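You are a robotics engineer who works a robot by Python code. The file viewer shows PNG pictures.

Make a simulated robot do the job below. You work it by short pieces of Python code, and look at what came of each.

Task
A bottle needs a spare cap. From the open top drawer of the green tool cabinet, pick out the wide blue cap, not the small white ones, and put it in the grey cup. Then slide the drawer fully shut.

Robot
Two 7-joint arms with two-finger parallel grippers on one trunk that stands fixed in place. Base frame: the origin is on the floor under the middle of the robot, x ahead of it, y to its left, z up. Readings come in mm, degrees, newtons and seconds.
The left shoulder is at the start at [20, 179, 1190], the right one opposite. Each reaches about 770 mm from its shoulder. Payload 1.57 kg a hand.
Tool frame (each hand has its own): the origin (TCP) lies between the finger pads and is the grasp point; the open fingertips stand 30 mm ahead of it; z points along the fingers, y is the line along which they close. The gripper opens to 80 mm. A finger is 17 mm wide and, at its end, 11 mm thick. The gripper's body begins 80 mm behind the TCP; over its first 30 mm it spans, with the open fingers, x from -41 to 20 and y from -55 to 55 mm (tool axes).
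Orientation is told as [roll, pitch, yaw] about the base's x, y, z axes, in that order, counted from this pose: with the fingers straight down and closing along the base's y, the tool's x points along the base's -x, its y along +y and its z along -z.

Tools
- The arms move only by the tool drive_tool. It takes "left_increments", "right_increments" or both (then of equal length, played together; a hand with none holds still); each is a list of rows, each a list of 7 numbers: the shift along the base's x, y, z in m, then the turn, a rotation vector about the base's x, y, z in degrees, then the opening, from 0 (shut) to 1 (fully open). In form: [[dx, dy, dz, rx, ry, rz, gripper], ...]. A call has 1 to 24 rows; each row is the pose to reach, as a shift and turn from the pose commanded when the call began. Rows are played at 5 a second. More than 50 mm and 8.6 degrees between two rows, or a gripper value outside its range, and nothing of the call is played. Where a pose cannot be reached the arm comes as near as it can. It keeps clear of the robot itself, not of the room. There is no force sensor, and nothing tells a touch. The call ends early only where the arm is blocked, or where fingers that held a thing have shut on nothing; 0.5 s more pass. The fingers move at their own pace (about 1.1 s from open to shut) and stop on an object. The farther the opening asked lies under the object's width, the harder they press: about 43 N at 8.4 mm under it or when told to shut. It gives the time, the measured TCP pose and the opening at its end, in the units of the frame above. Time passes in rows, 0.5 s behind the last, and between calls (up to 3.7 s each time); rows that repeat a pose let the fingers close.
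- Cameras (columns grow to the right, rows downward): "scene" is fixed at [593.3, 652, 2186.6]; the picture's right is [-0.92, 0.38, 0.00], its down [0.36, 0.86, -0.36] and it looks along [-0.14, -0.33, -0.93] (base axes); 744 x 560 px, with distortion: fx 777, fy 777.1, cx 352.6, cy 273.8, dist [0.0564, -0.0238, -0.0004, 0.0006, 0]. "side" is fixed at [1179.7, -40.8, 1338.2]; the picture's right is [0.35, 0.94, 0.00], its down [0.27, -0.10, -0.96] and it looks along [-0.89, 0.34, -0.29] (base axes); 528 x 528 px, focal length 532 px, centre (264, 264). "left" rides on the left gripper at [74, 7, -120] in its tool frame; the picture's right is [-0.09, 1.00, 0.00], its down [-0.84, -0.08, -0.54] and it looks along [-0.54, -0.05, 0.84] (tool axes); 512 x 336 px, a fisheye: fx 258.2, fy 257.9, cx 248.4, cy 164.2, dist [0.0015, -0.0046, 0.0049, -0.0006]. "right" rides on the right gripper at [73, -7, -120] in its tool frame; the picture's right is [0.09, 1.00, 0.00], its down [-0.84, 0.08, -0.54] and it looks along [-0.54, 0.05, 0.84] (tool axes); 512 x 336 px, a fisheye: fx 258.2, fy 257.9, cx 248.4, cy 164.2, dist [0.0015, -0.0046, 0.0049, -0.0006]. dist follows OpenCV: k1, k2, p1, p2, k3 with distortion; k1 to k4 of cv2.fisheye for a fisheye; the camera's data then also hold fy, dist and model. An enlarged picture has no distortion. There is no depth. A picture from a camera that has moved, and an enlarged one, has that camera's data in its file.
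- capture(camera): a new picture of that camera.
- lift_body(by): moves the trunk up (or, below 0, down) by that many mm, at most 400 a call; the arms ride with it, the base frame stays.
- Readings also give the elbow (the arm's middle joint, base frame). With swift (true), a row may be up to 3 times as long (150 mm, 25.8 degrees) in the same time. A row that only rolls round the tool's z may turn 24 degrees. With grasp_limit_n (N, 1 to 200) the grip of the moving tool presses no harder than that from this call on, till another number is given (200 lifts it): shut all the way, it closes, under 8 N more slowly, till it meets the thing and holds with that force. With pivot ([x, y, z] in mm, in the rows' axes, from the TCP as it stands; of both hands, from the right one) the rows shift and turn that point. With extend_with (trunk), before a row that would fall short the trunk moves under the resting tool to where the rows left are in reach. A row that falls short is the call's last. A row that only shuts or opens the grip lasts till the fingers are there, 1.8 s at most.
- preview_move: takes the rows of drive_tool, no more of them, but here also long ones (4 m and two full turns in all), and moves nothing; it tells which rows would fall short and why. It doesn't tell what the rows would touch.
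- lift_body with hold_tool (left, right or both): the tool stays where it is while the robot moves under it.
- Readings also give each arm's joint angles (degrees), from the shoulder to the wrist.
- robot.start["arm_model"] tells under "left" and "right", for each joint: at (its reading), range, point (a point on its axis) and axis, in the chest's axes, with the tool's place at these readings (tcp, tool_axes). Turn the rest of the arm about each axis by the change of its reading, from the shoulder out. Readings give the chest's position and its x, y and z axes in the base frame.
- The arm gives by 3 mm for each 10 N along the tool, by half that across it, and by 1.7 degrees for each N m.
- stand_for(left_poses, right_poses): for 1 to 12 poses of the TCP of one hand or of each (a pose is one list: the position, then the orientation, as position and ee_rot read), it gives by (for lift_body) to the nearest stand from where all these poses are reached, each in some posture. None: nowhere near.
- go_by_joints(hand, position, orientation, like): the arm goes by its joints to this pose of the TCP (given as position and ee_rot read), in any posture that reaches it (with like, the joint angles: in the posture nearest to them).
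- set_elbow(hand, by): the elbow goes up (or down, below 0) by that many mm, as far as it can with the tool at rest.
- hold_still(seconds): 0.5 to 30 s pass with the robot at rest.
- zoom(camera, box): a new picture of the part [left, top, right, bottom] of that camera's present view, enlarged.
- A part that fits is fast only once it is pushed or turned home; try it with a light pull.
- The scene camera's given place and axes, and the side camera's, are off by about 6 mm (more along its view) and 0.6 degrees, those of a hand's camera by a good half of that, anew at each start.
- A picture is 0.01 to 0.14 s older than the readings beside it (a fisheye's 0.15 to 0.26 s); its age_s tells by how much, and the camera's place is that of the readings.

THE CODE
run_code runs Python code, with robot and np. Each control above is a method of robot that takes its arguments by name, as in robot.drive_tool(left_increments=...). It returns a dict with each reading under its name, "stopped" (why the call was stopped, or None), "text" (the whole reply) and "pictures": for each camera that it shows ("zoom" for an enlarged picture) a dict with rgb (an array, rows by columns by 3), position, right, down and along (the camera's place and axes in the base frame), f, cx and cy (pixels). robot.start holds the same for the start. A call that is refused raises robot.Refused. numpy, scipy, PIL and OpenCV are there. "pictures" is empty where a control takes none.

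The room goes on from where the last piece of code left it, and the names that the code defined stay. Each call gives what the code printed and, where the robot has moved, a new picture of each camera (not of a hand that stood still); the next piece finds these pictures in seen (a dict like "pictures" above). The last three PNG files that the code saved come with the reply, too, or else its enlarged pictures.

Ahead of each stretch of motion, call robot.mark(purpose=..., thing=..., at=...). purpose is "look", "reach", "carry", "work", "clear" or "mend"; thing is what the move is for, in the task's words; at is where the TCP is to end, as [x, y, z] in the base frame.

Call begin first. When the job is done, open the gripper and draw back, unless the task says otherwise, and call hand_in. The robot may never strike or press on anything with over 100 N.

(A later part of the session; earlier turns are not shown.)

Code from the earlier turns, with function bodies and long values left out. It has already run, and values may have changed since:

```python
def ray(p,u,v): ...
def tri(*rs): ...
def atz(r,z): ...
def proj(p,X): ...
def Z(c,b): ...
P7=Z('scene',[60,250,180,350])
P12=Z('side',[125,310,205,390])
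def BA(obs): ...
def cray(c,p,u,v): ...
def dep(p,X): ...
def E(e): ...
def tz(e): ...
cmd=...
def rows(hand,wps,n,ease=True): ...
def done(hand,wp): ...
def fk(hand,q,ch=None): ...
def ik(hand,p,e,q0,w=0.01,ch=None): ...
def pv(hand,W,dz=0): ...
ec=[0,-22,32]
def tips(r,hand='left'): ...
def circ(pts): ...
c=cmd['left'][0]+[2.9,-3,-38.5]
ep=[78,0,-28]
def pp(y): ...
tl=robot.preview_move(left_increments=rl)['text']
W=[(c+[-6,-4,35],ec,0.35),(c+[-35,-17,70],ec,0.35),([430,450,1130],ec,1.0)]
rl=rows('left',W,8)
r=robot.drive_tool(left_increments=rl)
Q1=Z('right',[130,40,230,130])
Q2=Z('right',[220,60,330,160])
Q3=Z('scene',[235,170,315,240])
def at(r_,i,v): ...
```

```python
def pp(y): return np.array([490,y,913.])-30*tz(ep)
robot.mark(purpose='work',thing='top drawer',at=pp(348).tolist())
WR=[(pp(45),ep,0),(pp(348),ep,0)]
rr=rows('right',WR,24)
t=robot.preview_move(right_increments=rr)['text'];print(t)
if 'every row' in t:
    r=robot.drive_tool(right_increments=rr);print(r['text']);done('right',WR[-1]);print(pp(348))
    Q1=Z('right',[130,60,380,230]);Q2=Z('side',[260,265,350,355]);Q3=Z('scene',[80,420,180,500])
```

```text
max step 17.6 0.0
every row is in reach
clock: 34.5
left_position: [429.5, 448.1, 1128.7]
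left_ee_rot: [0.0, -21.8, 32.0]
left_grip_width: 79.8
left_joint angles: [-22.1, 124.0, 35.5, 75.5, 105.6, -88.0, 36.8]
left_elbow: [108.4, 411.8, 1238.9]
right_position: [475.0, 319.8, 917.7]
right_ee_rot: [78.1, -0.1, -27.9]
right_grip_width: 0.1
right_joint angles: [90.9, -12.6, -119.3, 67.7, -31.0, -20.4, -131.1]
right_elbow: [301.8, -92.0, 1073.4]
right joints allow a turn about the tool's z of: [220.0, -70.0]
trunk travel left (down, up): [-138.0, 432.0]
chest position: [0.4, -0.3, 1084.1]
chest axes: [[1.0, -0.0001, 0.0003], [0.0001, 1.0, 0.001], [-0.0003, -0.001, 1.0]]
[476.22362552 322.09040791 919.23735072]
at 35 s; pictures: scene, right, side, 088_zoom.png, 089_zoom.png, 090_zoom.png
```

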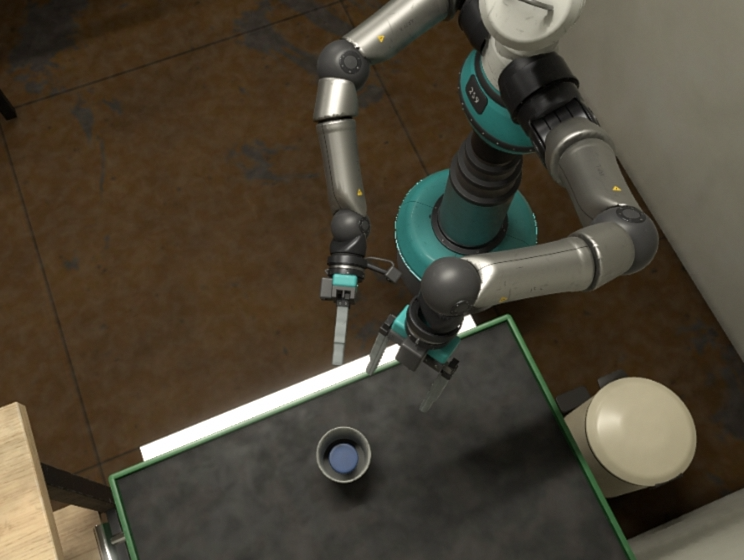

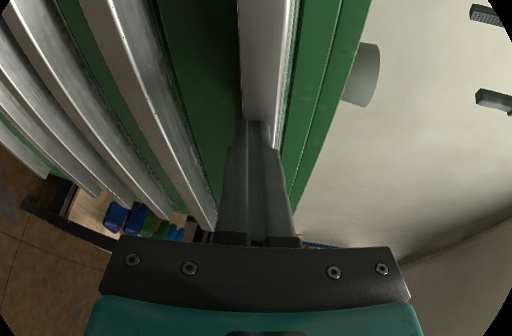

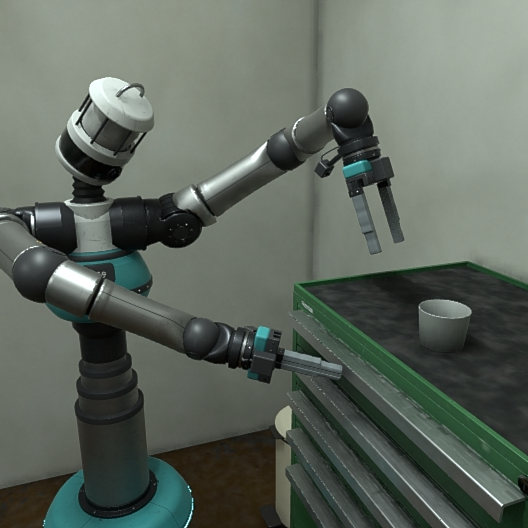

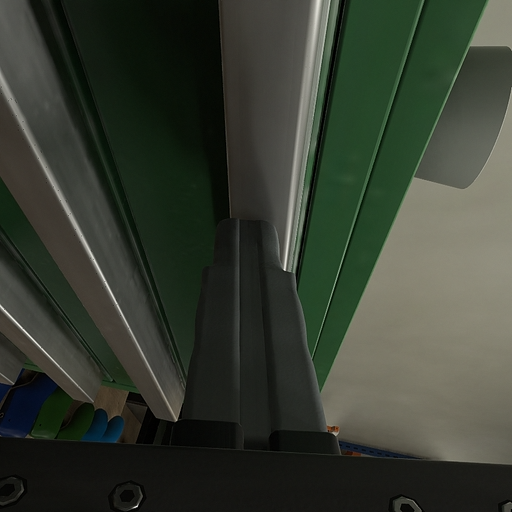

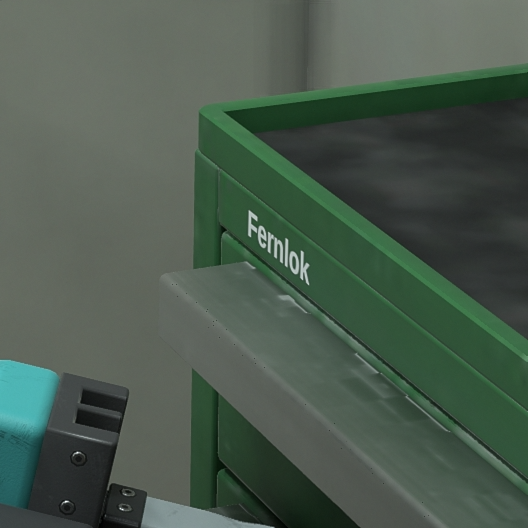

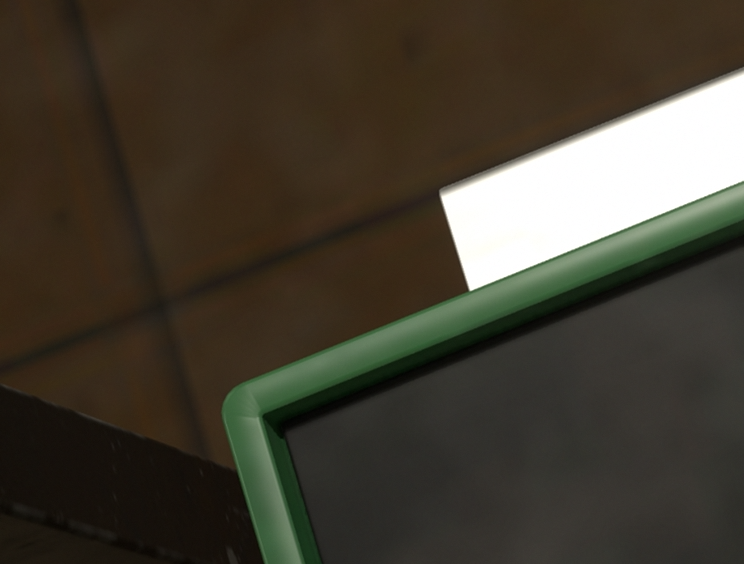

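```python
print('far corner',atz(cray('scene',Q3,439,189),925.1),atz(cray('scene',P7,198,187),925.1))
print('near corner',at(cray('side',Q2,161,275),0,247.3),at(cray('side',P12,86,158),0,247.3))
Q4=Z('side',[245,300,355,410]);Q5=Z('side',[245,380,355,490]);Q6=Z('side',[270,295,340,365])
```

```text
far corner [829.6 355.9 925.1] [830.2  55.9 925.1]
near corner [247.3 354.8 925. ] [247.3  54.5 924.2]
at 35 s; pictures: 092_zoom.png, 093_zoom.png, 094_zoom.png
```

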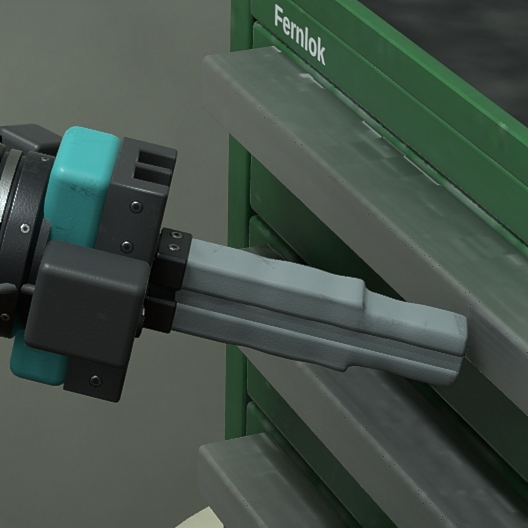

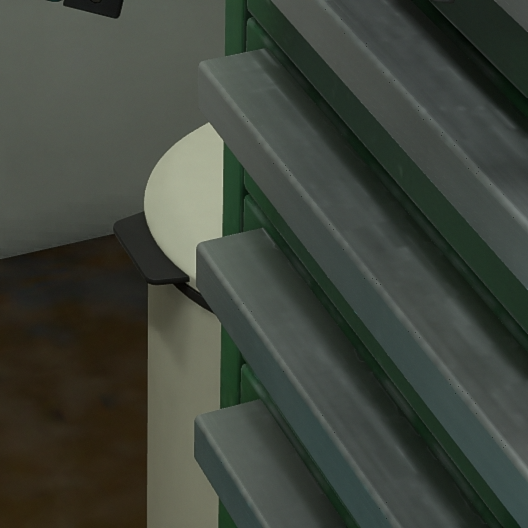

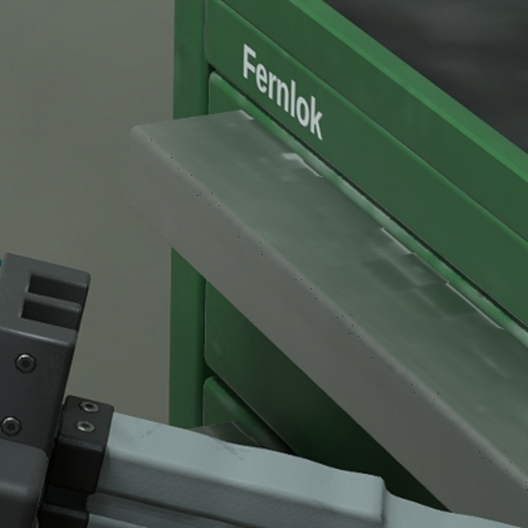

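```python
for uv in ((199,63),(197,244),(195,419)): print('lower pull',at(cray('side',Q5,*uv),0,247.3))
end=pp(215)+[-40,0,30]
robot.mark(purpose='clear',thing='top drawer',at=end.tolist())
WR=[(pp(305)+[-8,0,3],ep,0),(end,ep,1.0)]
rr=rows('right',WR,7)
t=robot.preview_move(right_increments=rr)['text'];print(t)
if 'every row' in t:
    r=robot.drive_tool(right_increments=rr);done('right',WR[-1]);print(r['stopped'],r['right_position'],r['right_grip_width'])
    Q1=Z('scene',[280,400,410,510]);Q2=Z('side',[230,270,450,490]);Q3=Z('scene',[80,420,180,500])
```

```text
lower pull [247.3 355.  737.4]
lower pull [247.3 355.1 643.8]
lower pull [247.3 355.3 548.8]
max step 26.7 0.0
every row is in reach
None [437.1, 189.3, 947.6] 79.7
at 36 s; pictures: scene, right, side, 097_zoom.png, 098_zoom.png, 099_zoom.png
```

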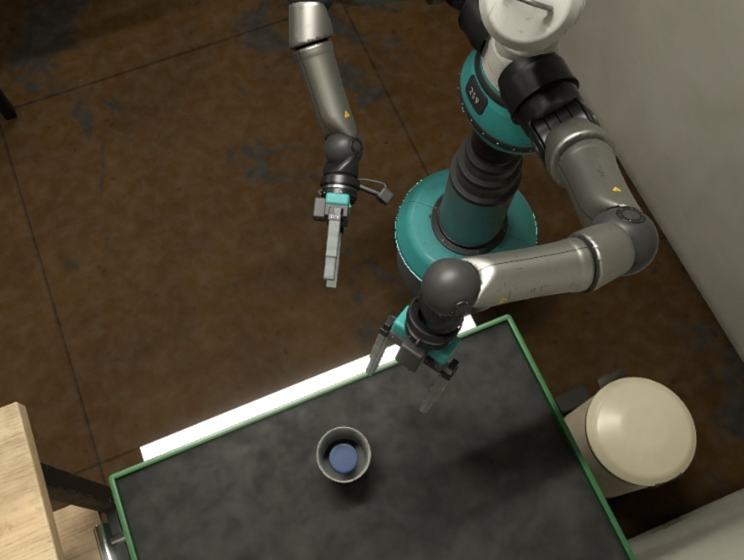

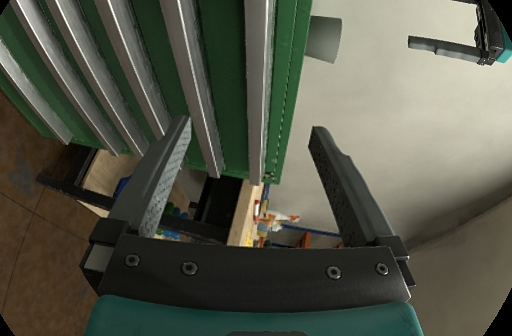

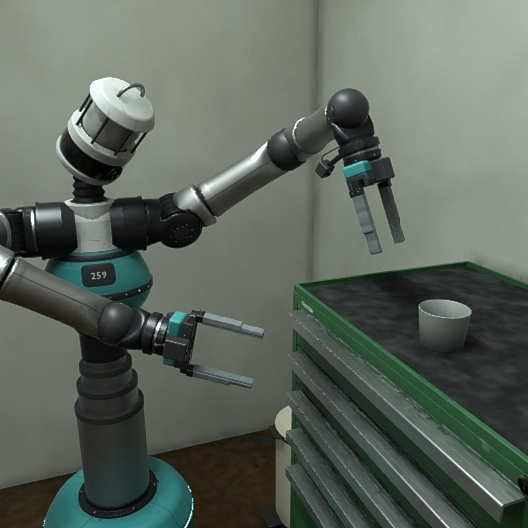

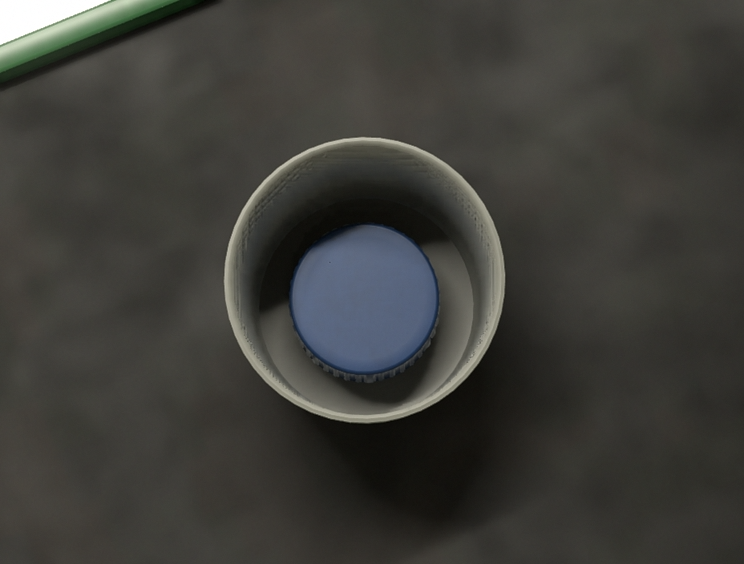

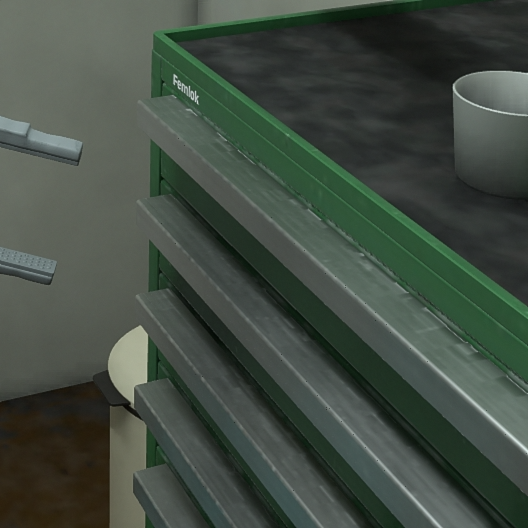

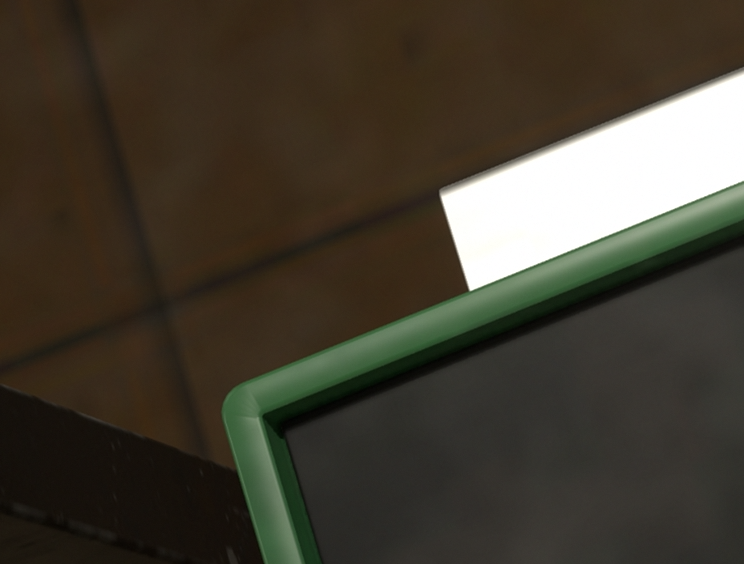

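Request:
hand_in()

```text
Handed in.
```

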